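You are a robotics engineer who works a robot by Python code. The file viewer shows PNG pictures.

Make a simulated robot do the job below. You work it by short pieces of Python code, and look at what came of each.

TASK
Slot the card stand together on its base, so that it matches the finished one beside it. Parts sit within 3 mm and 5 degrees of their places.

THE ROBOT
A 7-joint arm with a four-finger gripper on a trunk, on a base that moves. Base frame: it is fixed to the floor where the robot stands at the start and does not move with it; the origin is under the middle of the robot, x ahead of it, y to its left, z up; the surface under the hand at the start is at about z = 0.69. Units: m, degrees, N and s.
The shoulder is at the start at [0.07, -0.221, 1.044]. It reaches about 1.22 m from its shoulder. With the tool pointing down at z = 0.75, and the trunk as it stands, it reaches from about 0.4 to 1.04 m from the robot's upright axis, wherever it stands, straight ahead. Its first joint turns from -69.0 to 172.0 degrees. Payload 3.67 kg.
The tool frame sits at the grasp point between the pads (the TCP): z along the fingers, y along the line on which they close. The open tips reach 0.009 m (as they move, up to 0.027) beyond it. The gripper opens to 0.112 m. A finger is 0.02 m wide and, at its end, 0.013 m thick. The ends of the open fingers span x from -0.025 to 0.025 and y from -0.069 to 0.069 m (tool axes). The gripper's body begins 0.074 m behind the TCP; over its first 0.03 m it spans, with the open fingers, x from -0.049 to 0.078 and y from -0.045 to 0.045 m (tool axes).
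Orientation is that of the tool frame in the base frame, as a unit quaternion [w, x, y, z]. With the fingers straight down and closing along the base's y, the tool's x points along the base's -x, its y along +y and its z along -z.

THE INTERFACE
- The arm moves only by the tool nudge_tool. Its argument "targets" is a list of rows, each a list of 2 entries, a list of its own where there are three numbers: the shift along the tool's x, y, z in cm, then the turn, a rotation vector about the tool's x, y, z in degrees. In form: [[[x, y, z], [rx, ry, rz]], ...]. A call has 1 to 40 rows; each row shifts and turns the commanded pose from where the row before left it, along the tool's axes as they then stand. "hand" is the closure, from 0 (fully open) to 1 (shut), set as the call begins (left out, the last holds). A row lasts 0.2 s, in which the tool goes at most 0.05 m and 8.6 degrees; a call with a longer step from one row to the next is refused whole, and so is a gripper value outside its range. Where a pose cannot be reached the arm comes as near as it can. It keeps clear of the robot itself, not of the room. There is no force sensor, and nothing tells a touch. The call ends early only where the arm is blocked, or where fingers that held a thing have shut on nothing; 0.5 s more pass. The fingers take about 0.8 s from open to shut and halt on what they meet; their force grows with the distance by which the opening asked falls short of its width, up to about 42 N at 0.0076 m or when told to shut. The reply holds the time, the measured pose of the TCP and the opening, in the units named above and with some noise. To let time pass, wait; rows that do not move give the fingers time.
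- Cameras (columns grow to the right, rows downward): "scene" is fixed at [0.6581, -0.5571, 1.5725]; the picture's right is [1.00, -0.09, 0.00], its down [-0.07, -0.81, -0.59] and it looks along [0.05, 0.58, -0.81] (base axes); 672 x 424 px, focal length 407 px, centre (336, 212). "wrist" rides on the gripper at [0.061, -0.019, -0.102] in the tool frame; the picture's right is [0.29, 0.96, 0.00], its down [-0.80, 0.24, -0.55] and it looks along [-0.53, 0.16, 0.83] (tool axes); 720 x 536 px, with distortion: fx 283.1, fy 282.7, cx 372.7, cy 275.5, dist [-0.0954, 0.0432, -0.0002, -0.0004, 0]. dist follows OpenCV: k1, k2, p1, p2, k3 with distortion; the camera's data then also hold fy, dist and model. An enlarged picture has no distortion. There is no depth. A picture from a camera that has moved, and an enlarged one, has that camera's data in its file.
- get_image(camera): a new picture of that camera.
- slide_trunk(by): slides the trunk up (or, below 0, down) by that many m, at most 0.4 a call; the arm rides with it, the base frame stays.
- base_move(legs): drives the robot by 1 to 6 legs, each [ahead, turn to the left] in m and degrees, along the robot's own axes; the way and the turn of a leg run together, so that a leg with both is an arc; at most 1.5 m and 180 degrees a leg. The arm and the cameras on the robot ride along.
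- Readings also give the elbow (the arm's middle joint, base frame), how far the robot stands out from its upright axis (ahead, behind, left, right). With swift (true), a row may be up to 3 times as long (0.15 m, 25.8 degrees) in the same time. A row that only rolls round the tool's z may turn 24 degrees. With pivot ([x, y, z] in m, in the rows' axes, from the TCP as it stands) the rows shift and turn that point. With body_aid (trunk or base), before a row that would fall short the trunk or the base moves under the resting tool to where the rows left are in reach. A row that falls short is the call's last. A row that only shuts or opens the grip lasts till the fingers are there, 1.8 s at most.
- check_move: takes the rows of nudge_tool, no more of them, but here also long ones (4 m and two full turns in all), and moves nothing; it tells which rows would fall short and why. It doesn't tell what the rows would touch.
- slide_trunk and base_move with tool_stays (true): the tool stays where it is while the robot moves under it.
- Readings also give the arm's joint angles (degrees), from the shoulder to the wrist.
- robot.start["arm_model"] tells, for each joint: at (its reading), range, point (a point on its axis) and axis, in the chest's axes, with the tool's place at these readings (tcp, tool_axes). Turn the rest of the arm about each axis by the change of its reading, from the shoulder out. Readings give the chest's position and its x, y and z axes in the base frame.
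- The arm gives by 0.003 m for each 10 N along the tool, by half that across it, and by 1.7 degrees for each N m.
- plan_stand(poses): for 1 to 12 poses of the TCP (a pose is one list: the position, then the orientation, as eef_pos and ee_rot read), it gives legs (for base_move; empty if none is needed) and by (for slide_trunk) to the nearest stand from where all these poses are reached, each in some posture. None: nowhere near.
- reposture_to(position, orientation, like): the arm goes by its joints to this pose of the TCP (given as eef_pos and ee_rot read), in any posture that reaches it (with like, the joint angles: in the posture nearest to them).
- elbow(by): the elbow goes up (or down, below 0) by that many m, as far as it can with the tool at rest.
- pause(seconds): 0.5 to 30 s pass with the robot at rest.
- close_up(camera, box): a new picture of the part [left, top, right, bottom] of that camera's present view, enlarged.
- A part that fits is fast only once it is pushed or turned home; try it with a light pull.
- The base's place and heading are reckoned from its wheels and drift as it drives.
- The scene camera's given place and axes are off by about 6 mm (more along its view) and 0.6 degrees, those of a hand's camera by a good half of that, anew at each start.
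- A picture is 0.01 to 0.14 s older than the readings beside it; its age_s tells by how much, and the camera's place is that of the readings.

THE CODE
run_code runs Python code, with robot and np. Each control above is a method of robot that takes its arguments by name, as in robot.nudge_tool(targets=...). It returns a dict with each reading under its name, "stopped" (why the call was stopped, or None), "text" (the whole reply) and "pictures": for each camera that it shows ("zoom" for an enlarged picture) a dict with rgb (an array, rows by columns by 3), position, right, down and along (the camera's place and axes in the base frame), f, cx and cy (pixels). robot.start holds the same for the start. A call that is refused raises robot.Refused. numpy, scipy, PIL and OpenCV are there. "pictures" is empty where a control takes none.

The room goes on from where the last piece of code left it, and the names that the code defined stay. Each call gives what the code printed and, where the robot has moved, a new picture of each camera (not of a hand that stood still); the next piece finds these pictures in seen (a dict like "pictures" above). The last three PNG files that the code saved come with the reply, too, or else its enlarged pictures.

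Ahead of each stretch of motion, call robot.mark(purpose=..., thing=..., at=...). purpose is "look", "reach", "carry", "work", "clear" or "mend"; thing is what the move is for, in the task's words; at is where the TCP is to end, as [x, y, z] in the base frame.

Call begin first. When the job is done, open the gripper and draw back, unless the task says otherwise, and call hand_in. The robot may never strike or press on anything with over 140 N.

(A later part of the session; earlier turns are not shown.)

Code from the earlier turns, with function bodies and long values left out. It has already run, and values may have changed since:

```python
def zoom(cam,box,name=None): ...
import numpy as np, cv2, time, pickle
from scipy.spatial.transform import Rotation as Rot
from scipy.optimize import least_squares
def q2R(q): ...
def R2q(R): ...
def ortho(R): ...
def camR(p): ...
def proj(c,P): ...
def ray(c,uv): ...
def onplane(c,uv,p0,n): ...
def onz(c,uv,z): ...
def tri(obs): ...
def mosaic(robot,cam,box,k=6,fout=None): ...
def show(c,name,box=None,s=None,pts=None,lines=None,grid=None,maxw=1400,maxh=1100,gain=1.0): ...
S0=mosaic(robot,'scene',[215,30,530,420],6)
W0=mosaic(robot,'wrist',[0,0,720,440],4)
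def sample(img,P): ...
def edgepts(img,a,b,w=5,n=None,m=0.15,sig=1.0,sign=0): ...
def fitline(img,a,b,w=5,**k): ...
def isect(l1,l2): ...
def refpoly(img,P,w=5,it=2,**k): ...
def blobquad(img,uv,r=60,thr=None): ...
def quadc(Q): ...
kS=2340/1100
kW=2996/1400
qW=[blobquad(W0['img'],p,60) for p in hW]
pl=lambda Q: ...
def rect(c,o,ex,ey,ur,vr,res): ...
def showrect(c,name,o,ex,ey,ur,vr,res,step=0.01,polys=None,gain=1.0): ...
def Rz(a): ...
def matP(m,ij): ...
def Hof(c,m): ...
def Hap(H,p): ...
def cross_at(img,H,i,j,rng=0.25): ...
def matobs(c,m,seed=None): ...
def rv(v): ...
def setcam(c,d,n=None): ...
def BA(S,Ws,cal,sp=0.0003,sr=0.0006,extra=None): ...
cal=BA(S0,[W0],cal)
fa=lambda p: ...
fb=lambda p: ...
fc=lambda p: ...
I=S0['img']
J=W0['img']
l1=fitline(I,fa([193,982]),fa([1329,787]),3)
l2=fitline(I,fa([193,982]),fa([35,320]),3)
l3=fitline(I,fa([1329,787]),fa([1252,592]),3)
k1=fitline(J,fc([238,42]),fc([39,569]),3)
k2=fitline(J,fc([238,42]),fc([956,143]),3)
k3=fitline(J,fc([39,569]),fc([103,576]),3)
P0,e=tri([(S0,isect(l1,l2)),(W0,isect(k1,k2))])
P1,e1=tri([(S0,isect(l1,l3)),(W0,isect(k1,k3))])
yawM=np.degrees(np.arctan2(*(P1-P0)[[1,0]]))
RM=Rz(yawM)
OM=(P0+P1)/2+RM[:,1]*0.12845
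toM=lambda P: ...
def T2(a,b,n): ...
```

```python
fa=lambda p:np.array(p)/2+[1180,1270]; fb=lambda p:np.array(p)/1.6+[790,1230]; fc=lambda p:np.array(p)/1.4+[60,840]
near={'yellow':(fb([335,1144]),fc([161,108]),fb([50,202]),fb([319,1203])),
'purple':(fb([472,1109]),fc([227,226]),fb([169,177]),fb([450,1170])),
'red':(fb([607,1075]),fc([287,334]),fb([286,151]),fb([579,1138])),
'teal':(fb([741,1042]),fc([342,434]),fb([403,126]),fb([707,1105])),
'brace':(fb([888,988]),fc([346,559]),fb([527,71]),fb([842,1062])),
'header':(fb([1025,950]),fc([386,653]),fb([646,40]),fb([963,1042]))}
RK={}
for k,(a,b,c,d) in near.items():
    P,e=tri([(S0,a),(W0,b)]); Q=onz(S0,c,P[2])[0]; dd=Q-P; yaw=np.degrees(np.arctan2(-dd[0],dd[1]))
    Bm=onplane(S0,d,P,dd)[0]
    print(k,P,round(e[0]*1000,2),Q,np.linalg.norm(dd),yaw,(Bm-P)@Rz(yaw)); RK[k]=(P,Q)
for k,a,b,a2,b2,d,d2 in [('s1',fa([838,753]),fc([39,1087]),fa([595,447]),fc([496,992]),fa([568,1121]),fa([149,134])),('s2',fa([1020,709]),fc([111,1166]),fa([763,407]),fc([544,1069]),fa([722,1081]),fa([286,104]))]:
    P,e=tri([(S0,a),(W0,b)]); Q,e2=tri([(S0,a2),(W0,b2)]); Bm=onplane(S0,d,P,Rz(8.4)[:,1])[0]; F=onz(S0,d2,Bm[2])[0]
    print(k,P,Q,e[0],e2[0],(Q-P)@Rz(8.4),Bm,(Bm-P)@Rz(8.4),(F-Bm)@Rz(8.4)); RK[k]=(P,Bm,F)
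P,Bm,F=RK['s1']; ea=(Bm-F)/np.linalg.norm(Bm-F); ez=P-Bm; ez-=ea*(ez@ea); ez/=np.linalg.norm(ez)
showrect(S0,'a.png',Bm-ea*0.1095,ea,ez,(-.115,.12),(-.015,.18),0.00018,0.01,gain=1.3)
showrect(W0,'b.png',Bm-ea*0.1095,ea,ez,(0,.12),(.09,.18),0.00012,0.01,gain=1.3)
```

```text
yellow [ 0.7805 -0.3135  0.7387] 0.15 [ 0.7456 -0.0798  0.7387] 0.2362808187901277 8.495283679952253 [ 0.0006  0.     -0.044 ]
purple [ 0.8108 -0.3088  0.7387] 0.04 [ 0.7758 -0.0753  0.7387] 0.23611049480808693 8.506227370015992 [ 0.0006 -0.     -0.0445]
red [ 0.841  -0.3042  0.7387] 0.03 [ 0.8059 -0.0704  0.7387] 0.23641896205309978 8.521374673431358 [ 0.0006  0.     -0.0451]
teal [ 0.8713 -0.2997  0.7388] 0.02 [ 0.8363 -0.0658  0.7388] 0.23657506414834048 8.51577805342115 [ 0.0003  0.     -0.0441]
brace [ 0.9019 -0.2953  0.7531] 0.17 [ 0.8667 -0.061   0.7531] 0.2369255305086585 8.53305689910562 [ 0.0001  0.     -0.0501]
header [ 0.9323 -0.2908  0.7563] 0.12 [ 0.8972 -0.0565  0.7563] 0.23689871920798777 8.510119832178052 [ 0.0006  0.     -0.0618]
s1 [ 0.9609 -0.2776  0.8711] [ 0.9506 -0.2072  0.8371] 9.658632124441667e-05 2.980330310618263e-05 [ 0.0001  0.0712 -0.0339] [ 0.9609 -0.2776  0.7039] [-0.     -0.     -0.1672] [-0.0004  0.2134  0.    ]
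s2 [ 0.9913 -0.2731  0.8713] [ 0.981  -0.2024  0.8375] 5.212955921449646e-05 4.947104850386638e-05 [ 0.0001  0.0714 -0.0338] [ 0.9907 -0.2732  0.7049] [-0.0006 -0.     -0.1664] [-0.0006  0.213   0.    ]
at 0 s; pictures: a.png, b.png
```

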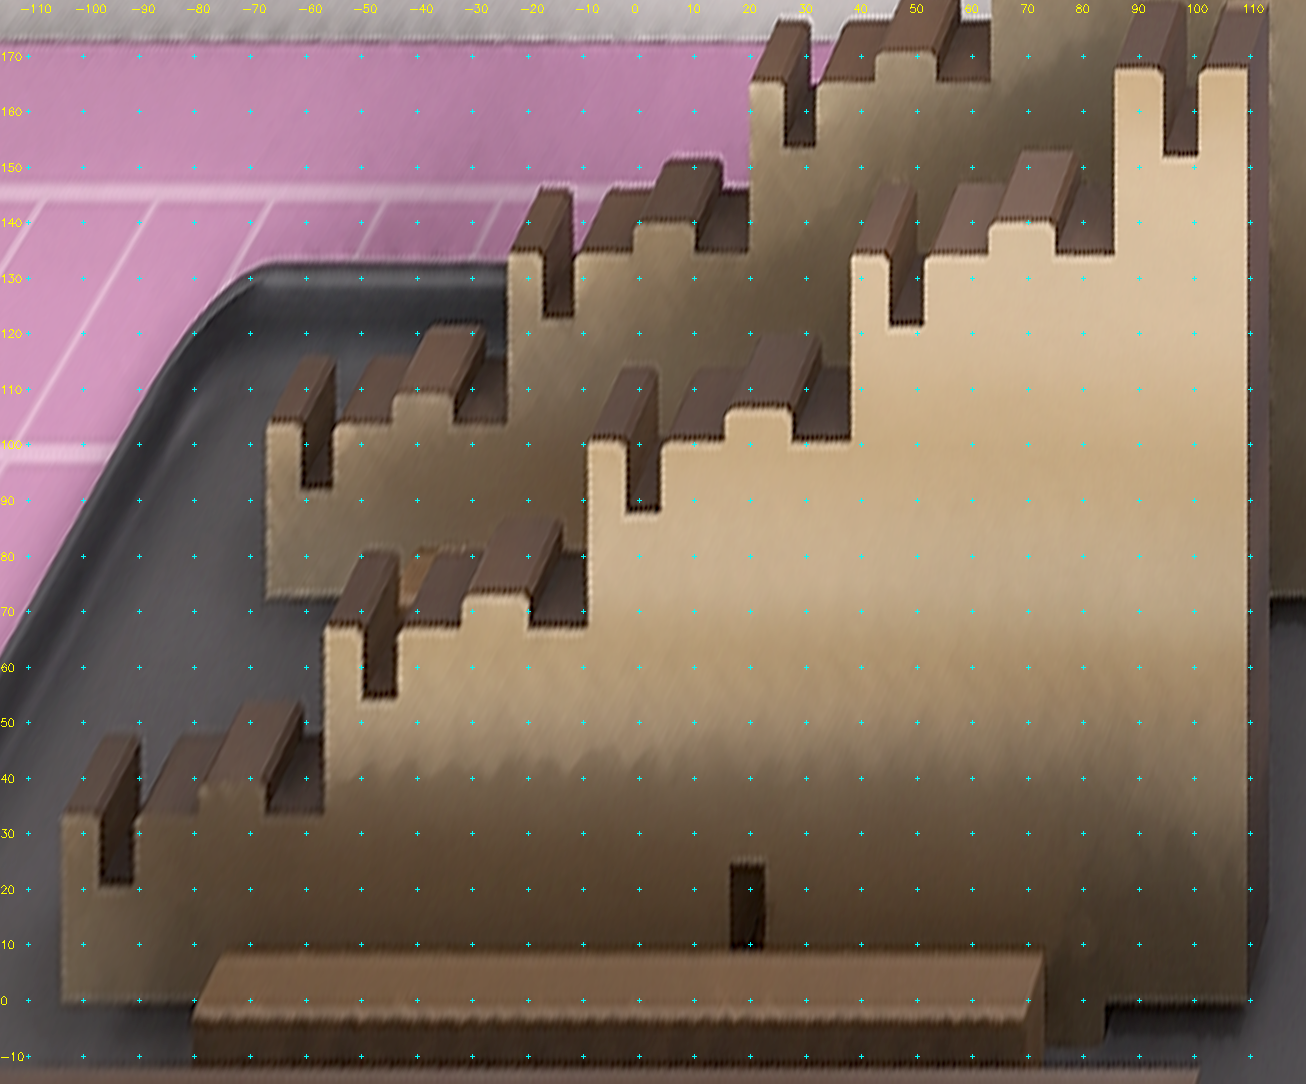

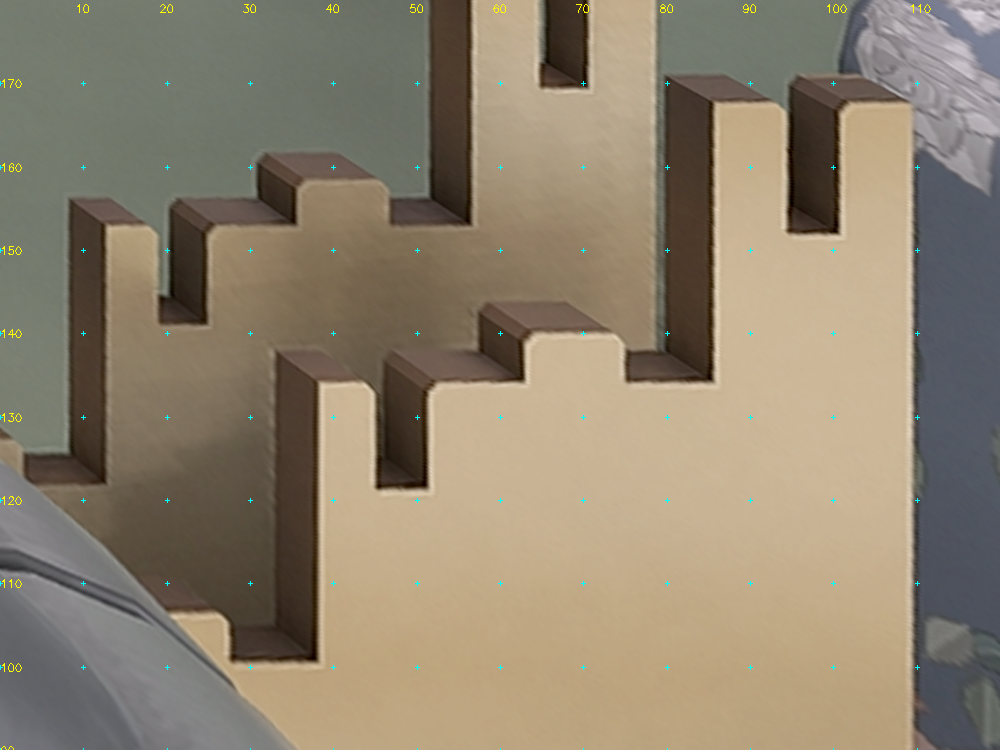

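```python
am=robot.start['arm_model']; Rc=np.array(robot.start['chest axes']).T; pc=np.array(robot.start['chest position'])
Rt0=ortho(Rc@np.array(am['tool_axes']).T); pt0=pc+Rc@np.array(am['tcp']); print(Rt0,pt0)
print(Rt0.T@W0['R0'], Rt0.T@(W0['C0']-pt0))
show(W0,'a.png',[600,700,1150,1450],grid=50,gain=1.4,s=1.6)
show(W0,'b.png',[1850,1030,2650,1800],grid=50,gain=1.4,s=1.6)
show(S0,'c.png',[0,0,500,800],grid=50,gain=1.6,s=1.6)
```

```text
[[-1.     -0.0006  0.0003]
 [-0.0006  1.      0.    ]
 [-0.0003 -0.     -1.    ]] [0.5799 0.0982 0.9957]
[[ 0.2877 -0.798  -0.5296]
 [ 0.9577  0.2395  0.1594]
 [-0.0004 -0.553   0.8332]] [ 0.0607 -0.0199 -0.1018]
at 0 s; pictures: a.png, b.png, c.png
```

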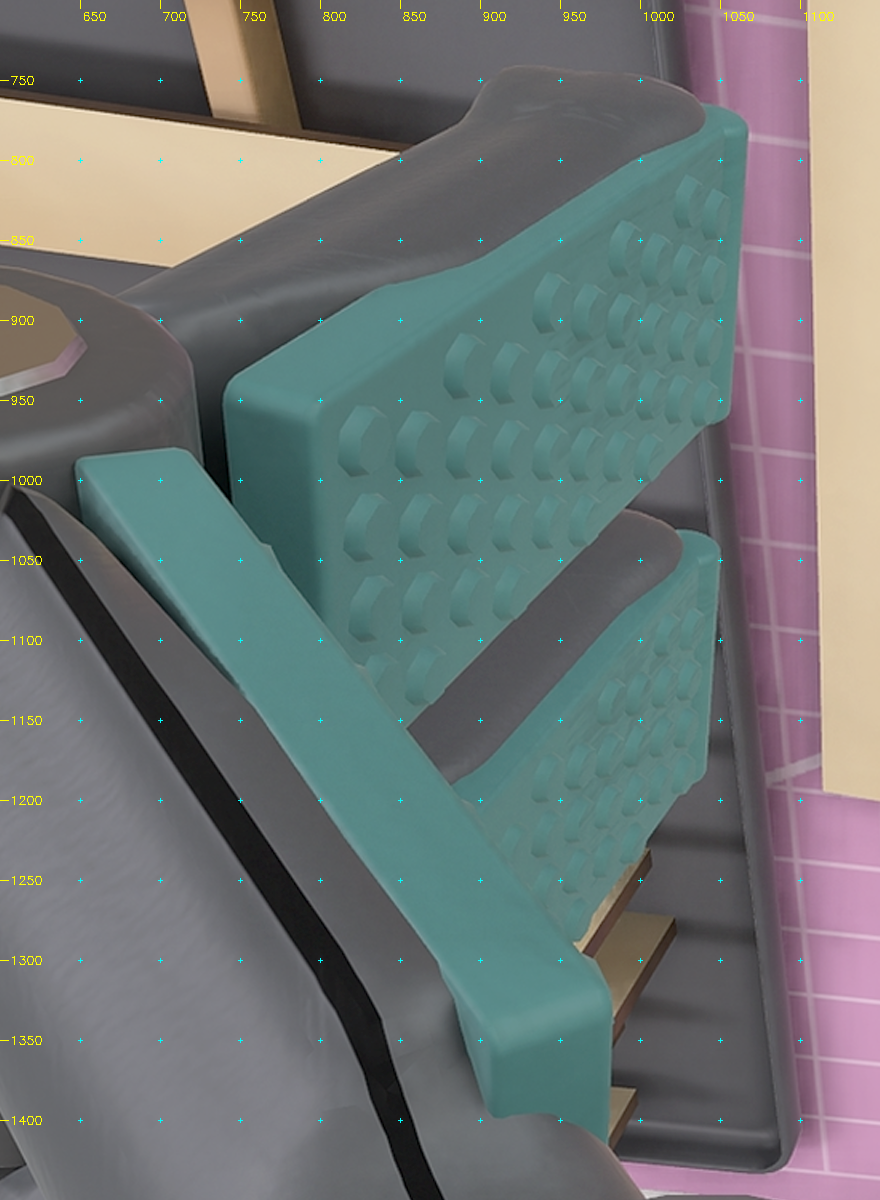

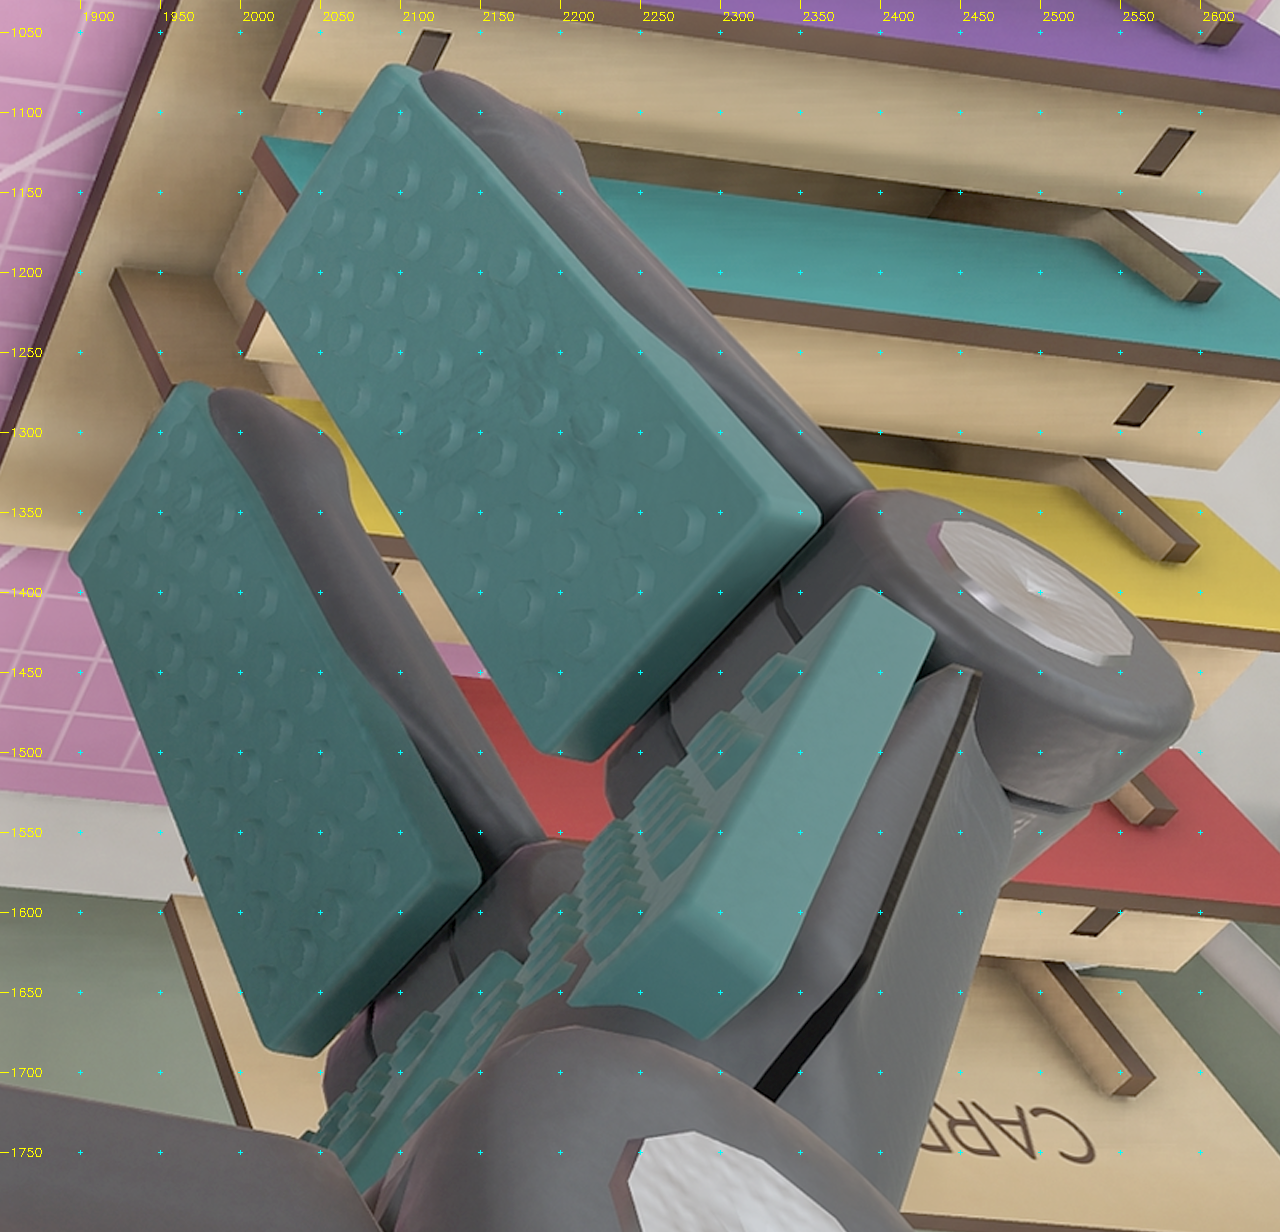

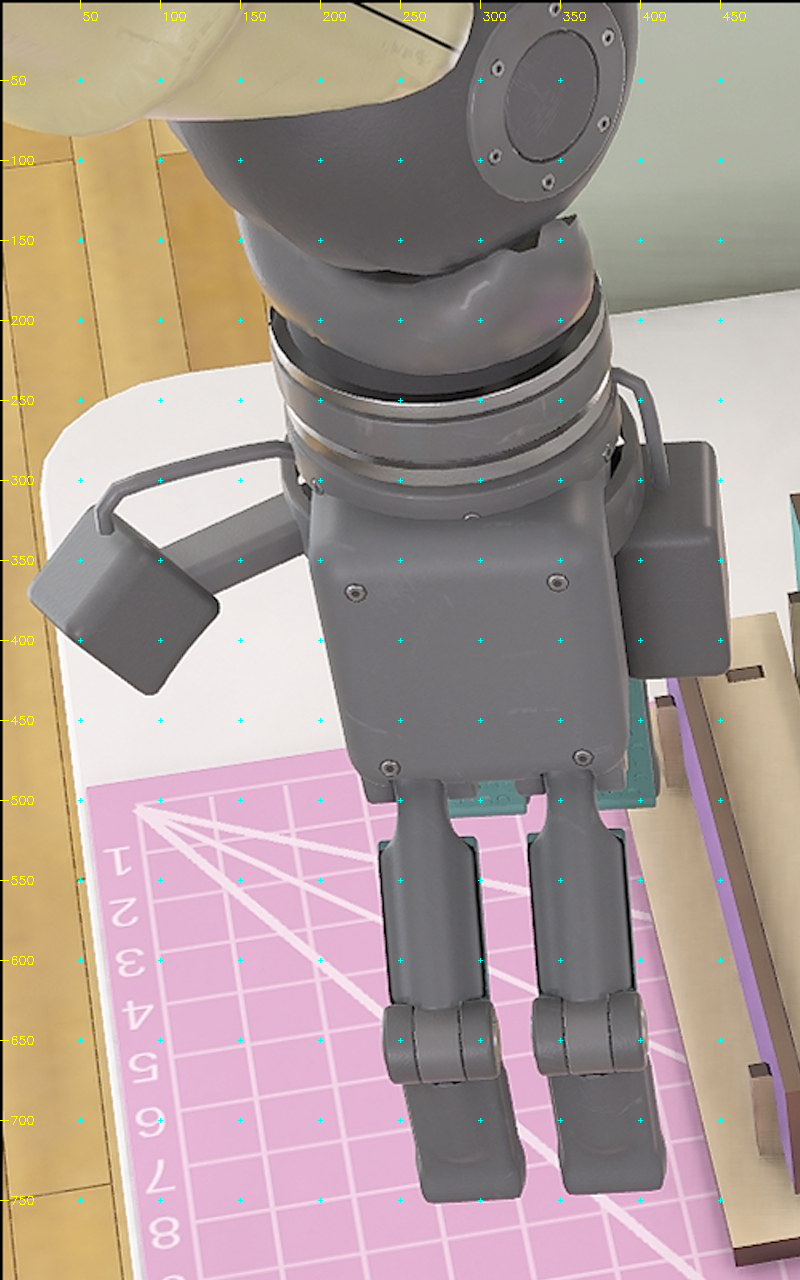

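```python
fa=lambda p:np.array(p)/1.6+[600,700]; fb=lambda p:np.array(p)/1.6+[1850,1030]
uv=np.array([fa([748,116]),fa([729,420]),fa([721,542]),fa([705,782]),fb([386,63]),fb([245,288]),fb([176,383]),fb([67,560])])
xs=np.array([.025,.005,-.005,-.025]*2); sg=np.array([-1]*4+[1]*4)
Rtc=Rt0.T@W0['R']
def f(p):
    c=dict(W0); c['C']=p[:3]; c['R']=Rtc
    X=np.sign(xs)*np.where(abs(xs)>.01,p[3],p[4])
    return (proj(c,np.c_[X,sg*0.0563,[.0085]*8])-uv).ravel()
r=least_squares(f,[.061,-.019,-.102,.025,.005]); print(r.x,r.fun)
print('BA cam in tool',Rt0.T@(W0['C']-pt0))
c=dict(W0); c['C']=r.x[:3]; c['R']=Rtc
a=showrect(c,'a.png',[.025,0,0],[0,1,0],[0,0,-1],(-.09,.09),(-.02,.085),0.00015,0.01,gain=1.4)
# shelves
shS=[np.array([[133,704],[171,697],[220,986],[177,995]])*kS,np.array([[194,691],[232,684],[290,968],[247,978]])*kS,np.array([[314,666],[350,659],[426,935],[385,944]])*kS]
shS=[refpoly(S0['img'],q,4) for q in shS]
hs=[[quadc(blobquad(S0['img'],np.array(p)*kS,28)) for p in pp] for pp in ([[157,732],[192,950]],[[219,719],[261,933]],[[340,692],[395,900]])]
hw=[quadc(blobquad(W0['img'],np.array(p)*kW,40)) for p in ([338,122],[360,228],[43,179])]
print(tri([(S0,hs[0][0]),(W0,hw[0])]),tri([(S0,hs[1][0]),(W0,hw[1])]),tri([(S0,hs[1][1]),(W0,hw[2])]))
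zs=tri([(S0,hs[1][0]),(W0,hw[1])])[0][2]
for q,h in zip(shS,hs):
    P=onz(S0,q,zs); Hh=onz(S0,np.array(h),zs); d=Hh[0]-Hh[1]
    print(P.mean(0),Hh.mean(0),np.linalg.norm(d),np.degrees(np.arctan2(-d[0],d[1])),np.linalg.norm(P-np.roll(P,1,0),axis=1))
# stray shelf
s=1400/900
qs=refpoly(S0['img'],np.array([[68,873],[370,592],[388,712],[150,938]])/s+[150,800],3)
s=1100/1250
qw=refpoly(W0['img'],np.array([[143,26],[360,419],[243,393],[62,92]])/s+[1000,100],3)
A_=tri([(S0,qs[0]),(W0,qw[0])]);B_=tri([(S0,qs[3]),(W0,qw[3])]);print(A_,B_)
P=onz(W0,qw,A_[0][2]); print(P,[np.degrees(np.arctan2(*(d[[1,0]]))) for d in (P[1]-P[0],P[2]-P[3])])
for q in qW: 
    P=onplane(W0,q,[0.6575,0.1038,0.7065],np.cross([.2558,.0229,-.0056],[-.021,.2362,.0041])); print(np.linalg.norm(P-np.roll(P,1,0),axis=1)*1000)
for p in ([338,122],[360,228]):
    P=onz(W0,blobquad(W0['img'],np.array(p)*kW,40),zs); print(np.linalg.norm(P-np.roll(P,1,0),axis=1)*1000)
```

```text
[ 0.0667 -0.0202 -0.1038  0.0254  0.0049] [-0.9204  2.3277 -0.6416  1.178  -0.4518  3.2641  0.6196 -1.3285  0.958  -3.0864 -1.6093 -2.0673  3.2134 -1.6215 -0.8491  0.4967]
BA cam in tool [ 0.0597 -0.0206 -0.0971]
(array([ 0.5506, -0.1382,  0.7151]), [np.float64(3.225283075182223e-06), np.float64(3.2252830751385453e-06)]) (array([ 0.6014, -0.1306,  0.7151]), [np.float64(1.0105573901338796e-05), np.float64(1.0105573901307511e-05)]) (array([ 0.6276, -0.3064,  0.7152]), [np.float64(1.2131244535466184e-05), np.float64(1.2131244535321177e-05)])
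[ 0.5637 -0.2261  0.7151] [ 0.5637 -0.2261  0.7151] 0.17773602509511988 8.51339889919994 [0.2371 0.0318 0.2372 0.0318]
[ 0.6145 -0.2185  0.7151] [ 0.6145 -0.2185  0.7151] 0.17772212688725877 8.509756499892664 [0.2372 0.0317 0.2372 0.0318]
[ 0.7161 -0.2033  0.7151] [ 0.7161 -0.2033  0.7151] 0.1777202723639815 8.511731558020687 [0.2372 0.0318 0.2372 0.0318]
(array([ 0.4895, -0.0356,  0.6976]), [np.float64(1.1315462410985034e-05), np.float64(1.1315462411005483e-05)]) (array([ 0.5121, -0.0579,  0.6975]), [np.float64(3.085452740644835e-07), np.float64(3.085452739563014e-07)])
[[ 0.4896 -0.0356  0.6976]
 [ 0.5743  0.0504  0.6976]
 [ 0.5779  0.0089  0.6976]
 [ 0.5121 -0.0578  0.6976]] [np.float64(45.441076408404015), np.float64(45.43837286894141)]
[20.3486  6.575  20.4244  6.5808]
[20.318   6.4683 20.2857  6.4159]
[ 6.4754 20.2431  6.451  20.0586]
[20.402   6.5599 20.4256  6.5778]
[ 6.5685 20.4004  6.5359 20.381 ]
[ 6.5349 20.3897  6.4635 20.2772]
[ 6.7291 12.4295  6.7347 12.4799]
[ 6.7388 12.5026  6.7254 12.4303]
at 0 s; pictures: a.png
```

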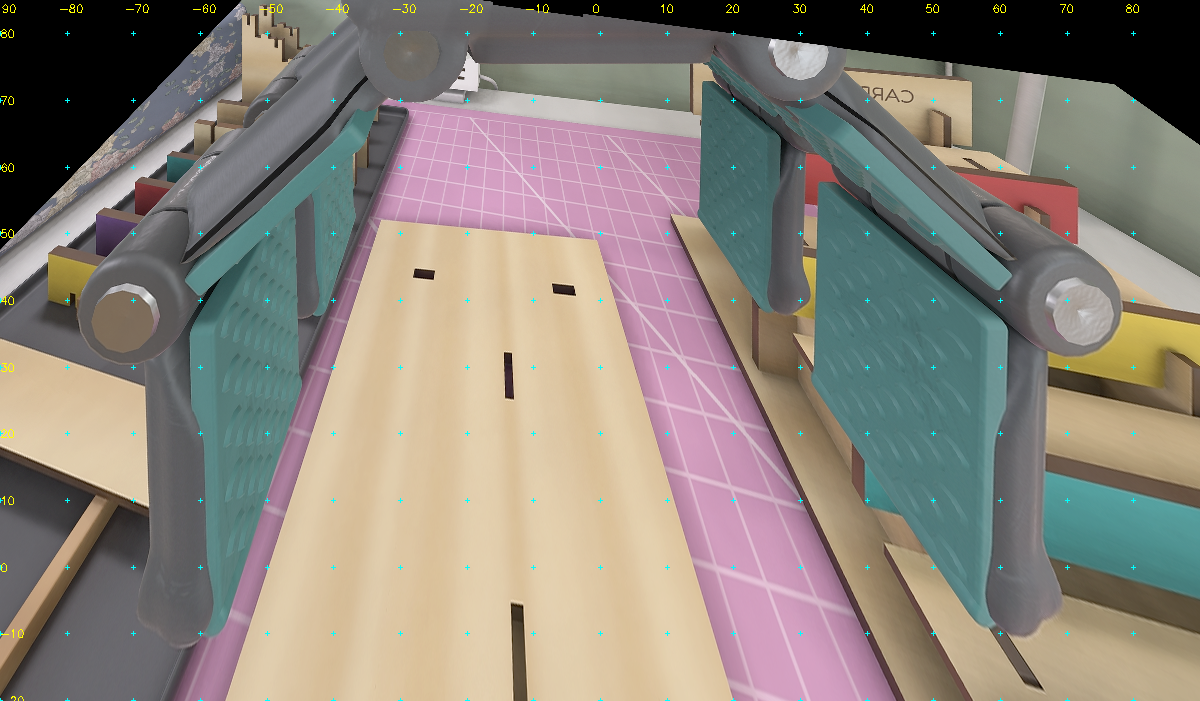

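```python
SF=mosaic(robot,'scene',[0,0,672,424],3); setcam(SF,cal['dS'])
show(SF,'a.png',[1000,0,2016,1272],grid=100,s=1.0)
WF=mosaic(robot,'wrist',[0,268,720,536],2); setcam(WF,cal['dW'])
print(show(WF,'b.png',grid=100), WF['img'].shape)
```

```text
0.9333333333333333 (568, 1500, 3)
at 0 s; pictures: a.png, b.png
```

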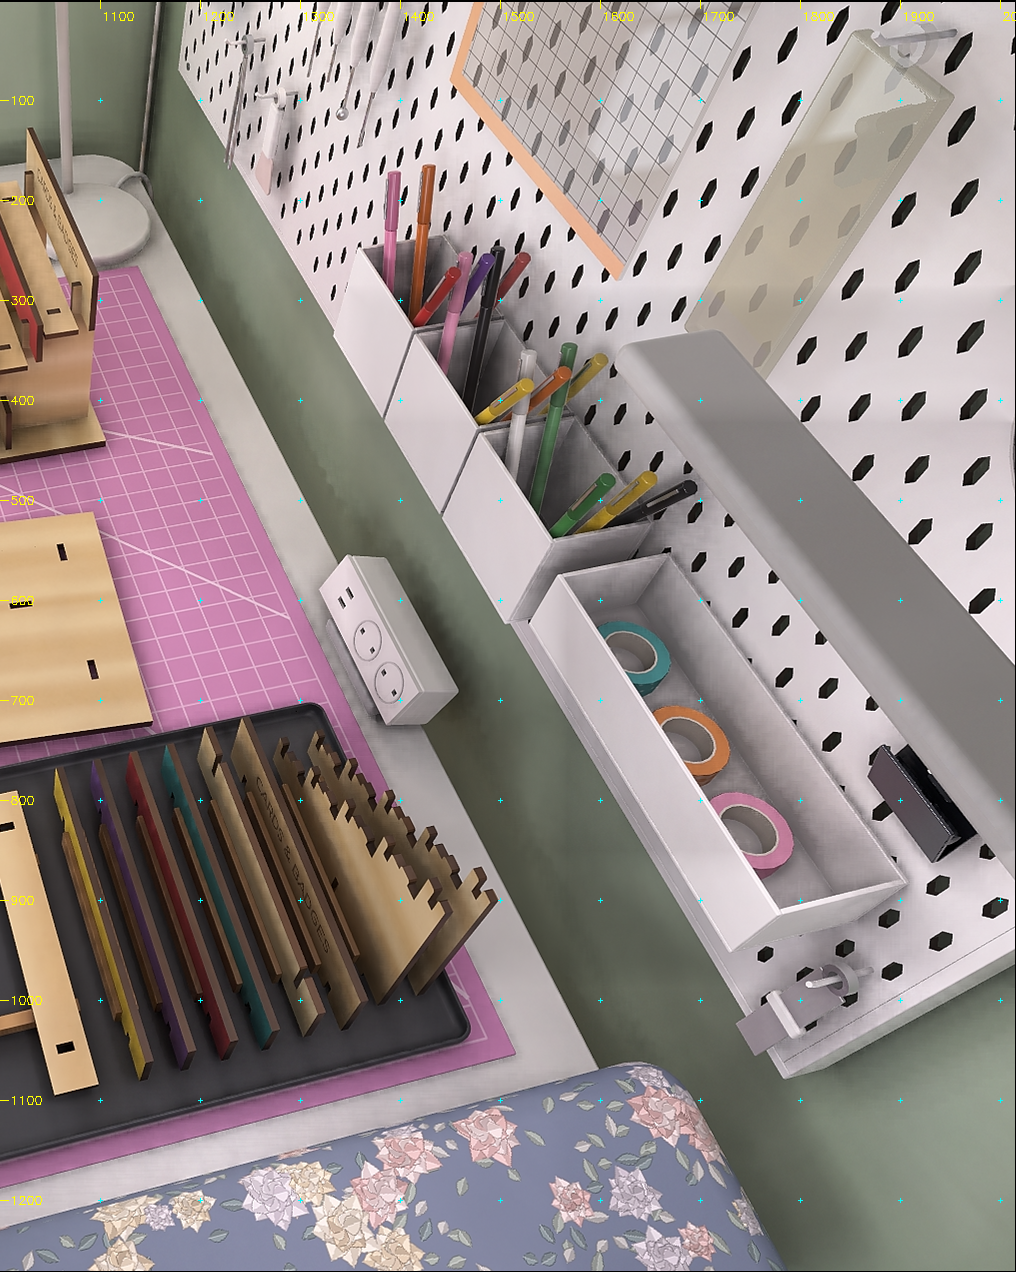

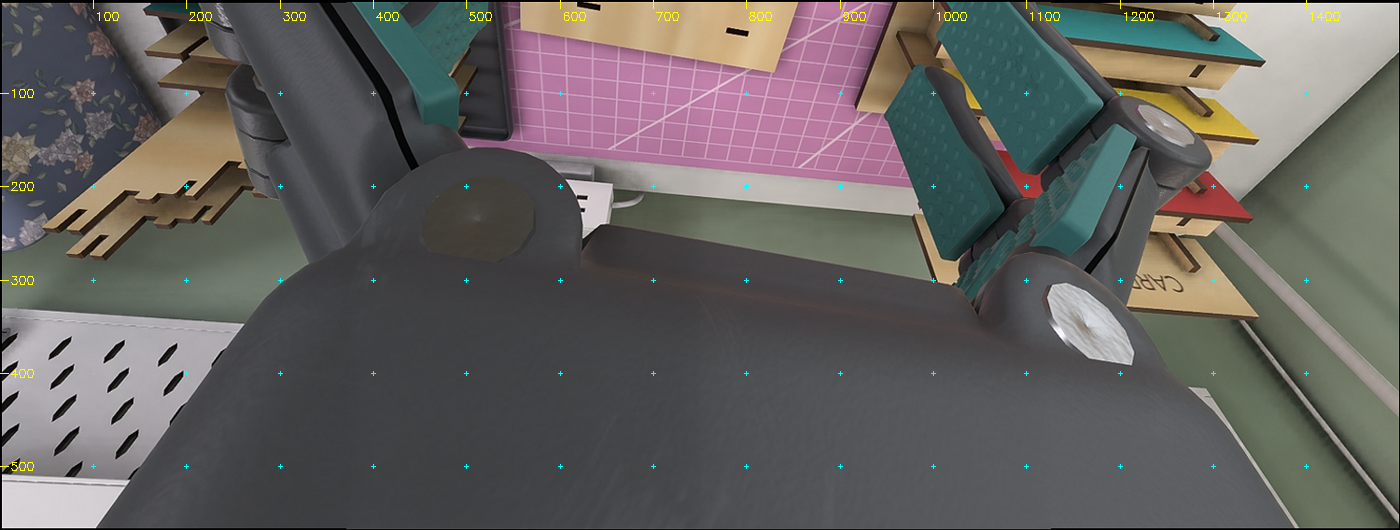

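```python
RT=Rz(8.51)
def xsec(c,uv):
    d=ray(c,uv)[0]@RT; C=c['C']@RT; return (C[[0,2]],(C+d)[[0,2]])
pb=isect(xsec(SF,[1180,68]),xsec(WF,np.array([120,321])/0.9333)); print('pegboard bottom front',pb, isect(xsec(SF,[1720,935]),xsec(WF,np.array([120,321])/0.9333)))
print('table edge',onz(SF,[1560,990],0.69)@RT)
n=RT[:,0]; P0=n*pb[0]
for nm,uv in dict(bin_top_back_far=[1668,553],bin_top_back_near=[1906,881],cup_back=[1652,522],lampback=[1722,332]).items():
    print(nm,onplane(SF,uv,P0,n)@RT)
zt=onplane(SF,[1906,881],P0,n)[0][2]
fr=onz(SF,[1779,913],zt)[0]; print('bin front top',fr@RT, onz(SF,[1559,575],zt)@RT,'bottom',onplane(SF,[1729,952],fr,n)@RT)
print('wrist bin edge',onplane(WF,np.array([60,478])/0.9333,fr,n)@RT)
zc=onplane(SF,[1652,522],P0,n)[0][2]; fr=onz(SF,[1553,541],zc)[0]; print('cup front top',fr@RT,onplane(SF,[1511,622],fr,n)@RT)
print('side2 x',RK['s2'][0]@RT, RK['s1'][0]@RT)
for z in (1.15,1.2,1.25,1.3): print('lamp front if z',z,onz(SF,[1617,355],z)@RT,onz(SF,[1722,332],z)@RT)
print('lamp clip',onplane(SF,[[1908,745],[1975,835]],P0,n)@RT)
```

```text
pegboard bottom front [1.0653 0.8594] [1.0807 0.8528]
table edge [[ 1.0527 -0.4345  0.69  ]]
bin_top_back_far [[ 1.0653 -0.2884  1.026 ]]
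bin_top_back_near [[ 1.0653 -0.5049  1.0263]]
cup_back [[ 1.0653 -0.2671  1.0303]]
lampback [[ 1.0653 -0.2386  1.1522]]
bin front top [ 0.9941 -0.505   1.0263] [[ 0.9935 -0.2887  1.0263]] bottom [[ 0.9941 -0.505   0.976 ]]
wrist bin edge [[ 0.9941 -0.3432  0.98  ]]
cup front top [ 0.9998 -0.2669  1.0303] [[ 0.9998 -0.2696  0.9529]]
side2 x [ 0.94   -0.4168  0.8713] [ 0.9092 -0.4168  0.8711]
lamp front if z 1.15 [[ 1.0032 -0.24    1.15  ]] [[ 1.0678 -0.2365  1.15  ]]
lamp front if z 1.2 [[ 0.9535 -0.287   1.2   ]] [[ 1.0107 -0.2839  1.2   ]]
lamp front if z 1.25 [[ 0.9037 -0.3339  1.25  ]] [[ 0.9535 -0.3312  1.25  ]]
lamp front if z 1.3 [[ 0.854  -0.3808  1.3   ]] [[ 0.8963 -0.3786  1.3   ]]
lamp clip [[ 1.0653 -0.4574  1.0796]
 [ 1.0653 -0.5058  1.0782]]
at 0 s; pictures: none, as the robot has not moved
```

```python
for a,b in (([656,807],[67,560]),([526,813],[245,288])):
    P,e=tri([(S0,np.array(a)/1.6),(W0,fb(b))]); print(Rt0.T@(P-pt0),e[0])
lib6 = r'''
from scipy.spatial.transform import Slerp
RD=np.diag([-1.,1,-1])
def Rtool(yaw): return Rz(yaw)@RD
def dense(p0,R0,wps):
    # wps: (p,R,blend radius,lin step per row)
    P=[np.array(p0)]+[np.array(w[0],float) for w in wps]; Rs=[R0]+[w[1] for w in wps]
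    n=len(wps); sl=Slerp(np.arange(n+1),Rot.from_matrix(np.array(Rs)))
    L=[max(np.linalg.norm(P[i+1]-P[i]),1e-6) for i in range(n)]
    def at(s):
        i=min(int(s),n-1); return P[i]+(s-i)*(P[i+1]-P[i]), sl(min(s,n))
    out=[]; s0=0
    for i in range(n):
        r=wps[i][2] if i<n-1 else 0
        a=min(0.5,r/L[i]); b=min(0.5,r/L[i+1]) if i<n-1 else 0
        for s in np.linspace(s0,i+1-a,60): out.append(at(s)+(wps[i][3],))
        if r>0:
            pa,Ra=at(i+1-a); pm,Rm=at(i+1); pb,Rb=at(i+1+b)
            va=(Rm.inv()*Ra).as_rotvec(); vb=(Rm.inv()*Rb).as_rotvec()
            for t in np.linspace(0,1,40):
                out.append(((1-t)**2*pa+2*t*(1-t)*pm+t*t*pb, Rm*Rot.from_rotvec((1-t)**2*va+t*t*vb),(1-t)*wps[i][3]+t*wps[i+1][3]))
        s0=i+1+b
    return out
def plan(p0,R0,wps,ang=8.0,ease=1.6):
    D=dense(p0,R0,wps); P=np.array([d[0] for d in D]); R=Rot.concatenate([d[1] for d in D]); V=np.array([d[2] for d in D])
    c=np.maximum(np.linalg.norm(np.diff(P,axis=0),axis=1)/V[1:],np.degrees((R[:-1].inv()*R[1:]).magnitude())/ang)+1e-9
    c=np.r_[0,np.cumsum(c)]; T=c[-1]
    if T<=1: cs=np.array([T])
    else:
        e=min(ease,T); N=int(np.ceil(T+e)); tt=np.linspace(0,T+e,N*50+1)
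        v=np.minimum(1,np.minimum(tt,tt[-1]-tt)/e); s=np.r_[0,np.cumsum((v[1:]+v[:-1])/2)]; cs=np.minimum((s/s[-1]*T)[50::50],T)
    sl=Slerp(c,R)
    return [(np.array([np.interp(x,c,P[:,k]) for k in range(3)]),sl(x).as_matrix()) for x in cs]
def torows(p0,R0,poses):
    rows=[];p,R=p0,R0
    for q,Q in poses:
        rows.append([(R.T@(q-p)*100).tolist(),np.degrees(Rot.from_matrix(R.T@Q).as_rotvec()).tolist()]); p,R=q,Q
    return rows
def rdeg(R): return np.degrees(Rot.from_matrix(R).as_rotvec())
def report(r):
    p=np.array(r['eef_pos']); R=q2R(r['ee_rot']); ST['last']=r
    ST['log'].append(dict(p=ST['p'].copy(),R=ST['R'].copy(),r={k:v for k,v in r.items() if k!='pictures'},cam={k:v for k,v in r['pictures'].get('wrist',{}).items() if k!='rgb'}))
    print('t',r['t'],'pos',p,'err mm',np.round((p-ST['p'])*1000,1),'deg',np.round(rdeg(R@ST['R'].T),2),'w',r['grip_width'],'stop',r['stopped'],'J',r['joint angles'],'chest',r['chest position'])
def send(poses,hand=None):
    for i in range(0,len(poses),40):
        ch=poses[i:i+40]; kw={} if hand is None else dict(hand=float(hand))
        r=robot.nudge_tool(targets=torows(ST['p'],ST['R'],ch),**kw); ST['p'],ST['R']=ch[-1][0].copy(),ch[-1][1].copy()
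        report(r)
        if r['stopped']: print(r['text']); raise RuntimeError('stopped')
    return r
def go(wps,hand=None,pre=0,post=0,**k):
    poses=plan(ST['p'],ST['R'],wps,**k)
    return send([(ST['p'],ST['R'])]*pre+poses+[poses[-1]]*post,hand)
def grip(hand): return send([(ST['p'],ST['R'])],hand)
def check(poses):
    r=robot.check_move(targets=torows(ST['p'],ST['R'],[(np.array(w[0],float),w[1]) for w in poses])); print(r['text']); return r
def hw(w): return 1-w/0.112
'''
open('lib6.py','w').write(lib6); exec(lib6)
ST=dict(p=pt0.copy(),R=Rt0.copy(),log=[])
check([([.531,-.016,.72],Rtool(45.4)),([.42,-.13,.75],Rtool(45.4)),([.676,-.285,.74],Rtool(98.5)),([.8,-.2,.85],Rtool(10)),([.887,-.178,.76],Rtool(-81.5)),([.697,.107,.76],Rtool(5.1)),([.98,-.18,.80],Rtool(-81.5)),([.98,-.18,.89],Rtool(-81.5)),([.8,0,.89],Rtool(0)),([.787,.1,.80],Rtool(95.1)),([.61,.1,.80],Rtool(95.1)),([.69,.185,.93],Rtool(5.1))]);
```

```text
[-0.0308  0.0547  0.0137] 0.00019647803802488
[-0.0011  0.0547  0.0133] 0.00019965516511412788
would fall short: row 2 (row 2: joint 4 at its end (1 is at the shoulder); short by 0.014 m and 0.0 degrees; another posture of the arm reaches the last pose; with body_aid the robot looks for a place from which the rows are in reach)
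at 0 s; pictures: scene, wrist
```

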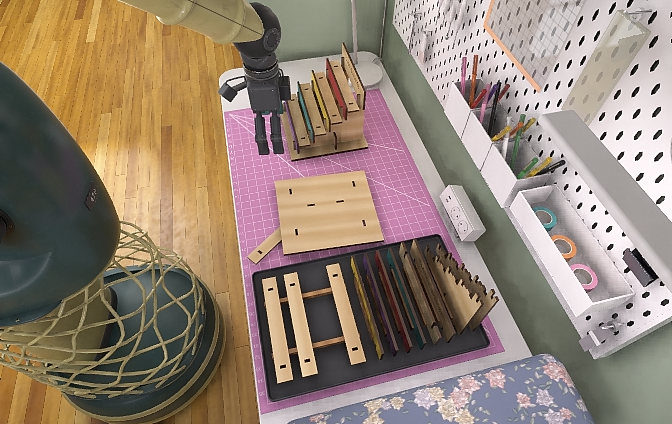

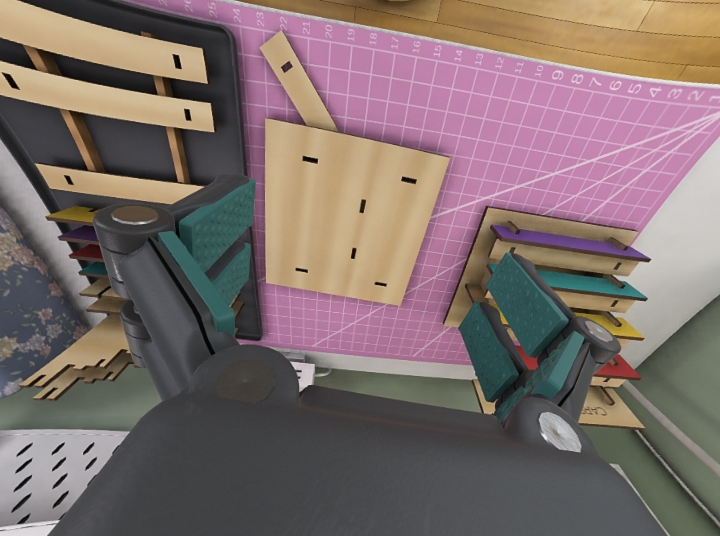

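```python
HE_R=Rt0.T@W0['R0']; HE_p=np.array([0.0608,-0.0194,-0.1016])
padcam=np.array([0.066,-0.020,-0.1025])
def padprior(): return (Rt0.T@(W0['C']-pt0)-padcam)/0.0007
cal=BA(S0,[W0],cal,extra=padprior)
A_=tri([(S0,qs[0]),(W0,qw[0])])[0];B_=tri([(S0,qs[3]),(W0,qw[3])])[0]; P=onz(W0,qw,A_[2]); d=P[1]-P[0]; ys=np.degrees(np.arctan2(d[1],d[0])); E=(A_+B_)/2; print(E,ys)
ds=Rz(ys)[:,0]; ls=Rz(ys)[:,1]; zm=cal['mat'][2]
G=E+ds*0.043; G[2]=zm+0.0285
piv=E+ds*0.237; piv[2]=zm
Rtilt=rv(ls*np.radians(8)); G1=piv+Rtilt@(G-piv); print(G,G1,G1-ds*0.15)
check([(G,Rtool(ys)),(G1,Rtilt@Rtool(ys)),(G1-ds*0.155,Rtilt@Rtool(ys)),([.676,-.285,.78],Rtool(98.5))]);
check([([.676,-.285,.78],Rtool(98.5)),([.8,-.2,.85],Rtool(10)),([.887,-.178,.76],Rtool(-81.5)),([.697,.107,.76],Rtool(5.1))]);
check([([.98,-.18,.80],Rtool(-81.5)),([.98,-.18,.89],Rtool(-81.5)),([.8,0,.89],Rtool(0)),([.787,.1,.80],Rtool(95.1)),([.61,.1,.80],Rtool(95.1)),([.69,.185,.93],Rtool(5.1))]);
```

```text
mat [0.403  0.514  0.6934 8.5935] [25.229  25.1399] sd [0.0017 0.003  0.0026 0.1758]
dS [ -1.0665  -9.4848 -18.8522] [-0.0924  0.1497 -0.3012]
dW [ 1.0958 -3.5915 -3.0289] [-0.0332 -0.0319  0.0637] sd [0.7079 0.7039 0.7402] [0.035  0.1013 0.1473]
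rms [0.0977 0.2317]
  n [-0.08  0.   -0.03] [ 0.    -0.001 -0.002]
[ 0.495  -0.0473  0.6997] 45.53364247111347
[ 0.5252 -0.0166  0.7219] [ 0.5293 -0.0124  0.7487] [ 0.4242 -0.1195  0.7487]
every row is in reach
every row is in reach
every row is in reach
at 0 s; pictures: scene, wrist
```

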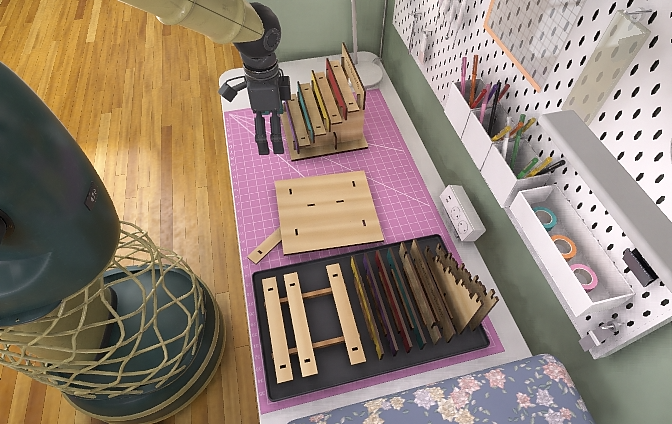

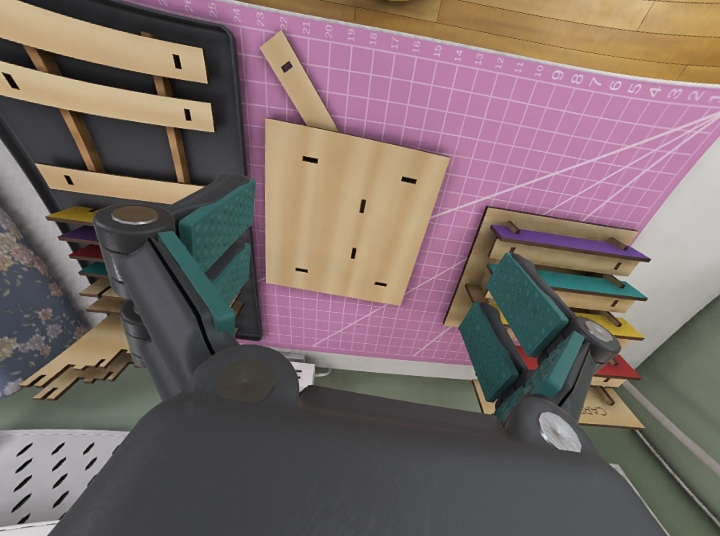

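```python
robot.mark(purpose='reach',thing='shelf under the base',at=G.tolist())
r=go([(G+[0,0,0.09],Rtool(ys),0.05,0.045),(G+[0,0,0.035],Rtool(ys),0,0.03)],hand=hw(0.048))
def toolcam(r):
    c=r['pictures']['wrist'] if 'pictures' in r else r
    R=camR(c)@HE_R.T; return c['position']-R@HE_p,R
p,R=toolcam(r); print((p-ST['p'])*1000,rdeg(R@ST['R'].T)); print(r['text'])
W1=mosaic(robot,'wrist',[0,0,720,400],3); setcam(W1,cal['dW'])
W1['A'],W1['B']=matobs(W1,cal['mat']); print(len(W1['A']))
cal=BA(S0,[W0,W1],cal,extra=padprior)
show(W1,'a.png',grid=200,lines=[(p-[6,0],p+[6,0]) for p in W1['B']])
```

```text
t 2.3 pos [ 0.5249 -0.0167  0.7568] err mm [-0.3 -0.1 -0.1] deg [-0.15  0.06 -0.1 ] w 0.0475 stop None J [140.6, -4.2, 25.5, 128.2, -43.1, -19.1, 18.7] chest [0.0008, 0.0, 1.0443]
Traceback (most recent call last):
  File "code22", line 7, in <module>
    p,R=toolcam(r); print((p-ST['p'])*1000,rdeg(R@ST['R'].T)); print(r['text'])
        ~~~~~~~^^^
  File "code22", line 5, in toolcam
    c=r['pictures']['wrist'] if 'pictures' in r else r
      ~~~~~~~~~~~~~^^^^^^^^^
KeyError: 'wrist'
at 2 s; pictures: scene, wrist
```

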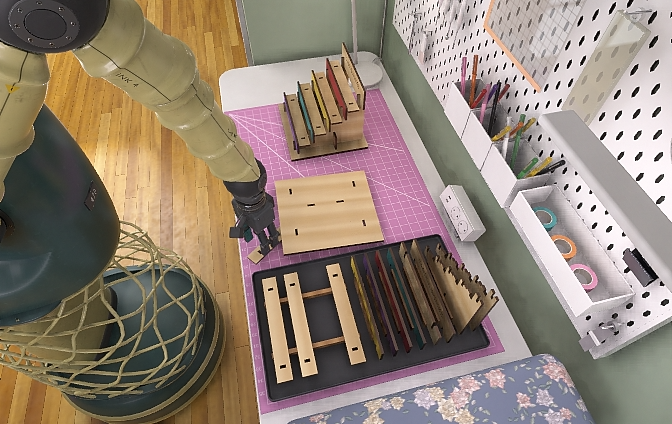

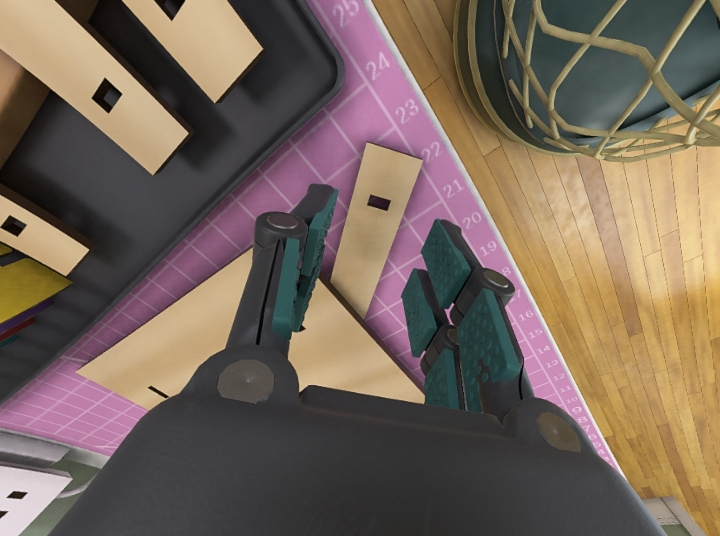

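```python
def toolcam(c):
    R=camR(c)@HE_R.T; return c['position']-R@HE_p,R
print(r['text'])
for c in (seen['wrist'],robot.get_image(camera='wrist')['pictures']['wrist']):
    p,R=toolcam(c); print((p-ST['p'])*1000,rdeg(R@ST['R'].T),c['age_s'])
W1=mosaic(robot,'wrist',[0,0,720,480],3); setcam(W1,cal['dW'])
W1['A'],W1['B']=matobs(W1,cal['mat']); print(len(W1['A']))
cal=BA(S0,[W0,W1],cal,extra=padprior,sr=0.0015)
print(show(W1,'a.png',grid=200,lines=[(p-[6,0],p+[6,0]) for p in W1['B']]))
S1=mosaic(robot,'scene',[215,195,327,266],6); setcam(S1,cal['dS']); print(show(S1,'b.png',grid=50,gain=1.4))
```

```text
t: 2.3
eef_pos: [0.5249, -0.0167, 0.7568]
ee_rot: [-0.001, -0.386, 0.922, -0.001]
grip_width: 0.0475
joint angles: [140.6, -4.2, 25.5, 128.2, -43.1, -19.1, 18.7]
elbow: [0.423, -0.1692, 1.4218]
joints allow a turn about the tool's z of: [80.0, -220.0]
trunk travel left (down, up): [-0.492, 0.348]
robot x, y, heading: [-0.0003, -0.0017, -0.0]
stands out: [0.587, 0.28, 0.3, 0.3]
chest position: [0.0008, 0.0, 1.0443]
chest axes: [[1.0, -0.0002, -0.0001], [0.0002, 1.0, 0.0002], [0.0001, -0.0002, 1.0]]
[ 0.2076 -1.6255  0.7621] [-0.083   0.014  -0.1417] 0.024
[ 0.2076 -1.6255  0.7621] [-0.083   0.014  -0.1417] 0.024
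12
mat [0.4035 0.5149 0.6923 8.6033] [25.2981 25.2086] sd [0.0015 0.0013 0.0011 0.1533]
dS [  0.4808  -8.7308 -21.0742] [-0.0925  0.144  -0.3092]
dW [ 0.6793 -2.8755 -2.3886] [0.0006 0.0261 0.0721] sd [0.6103 0.6184 0.6724] [0.0626 0.1004 0.1324]
rms [0.0995 0.2332 0.2599]
  n [-0.24 -0.19  0.11] [-0.042 -0.048 -0.017]
  n [-0.01  0.26 -0.14] [-0.001  0.071  0.01 ]
0.6230529595015576
2.0833333333333335
at 2 s; pictures: a.png, b.png
```

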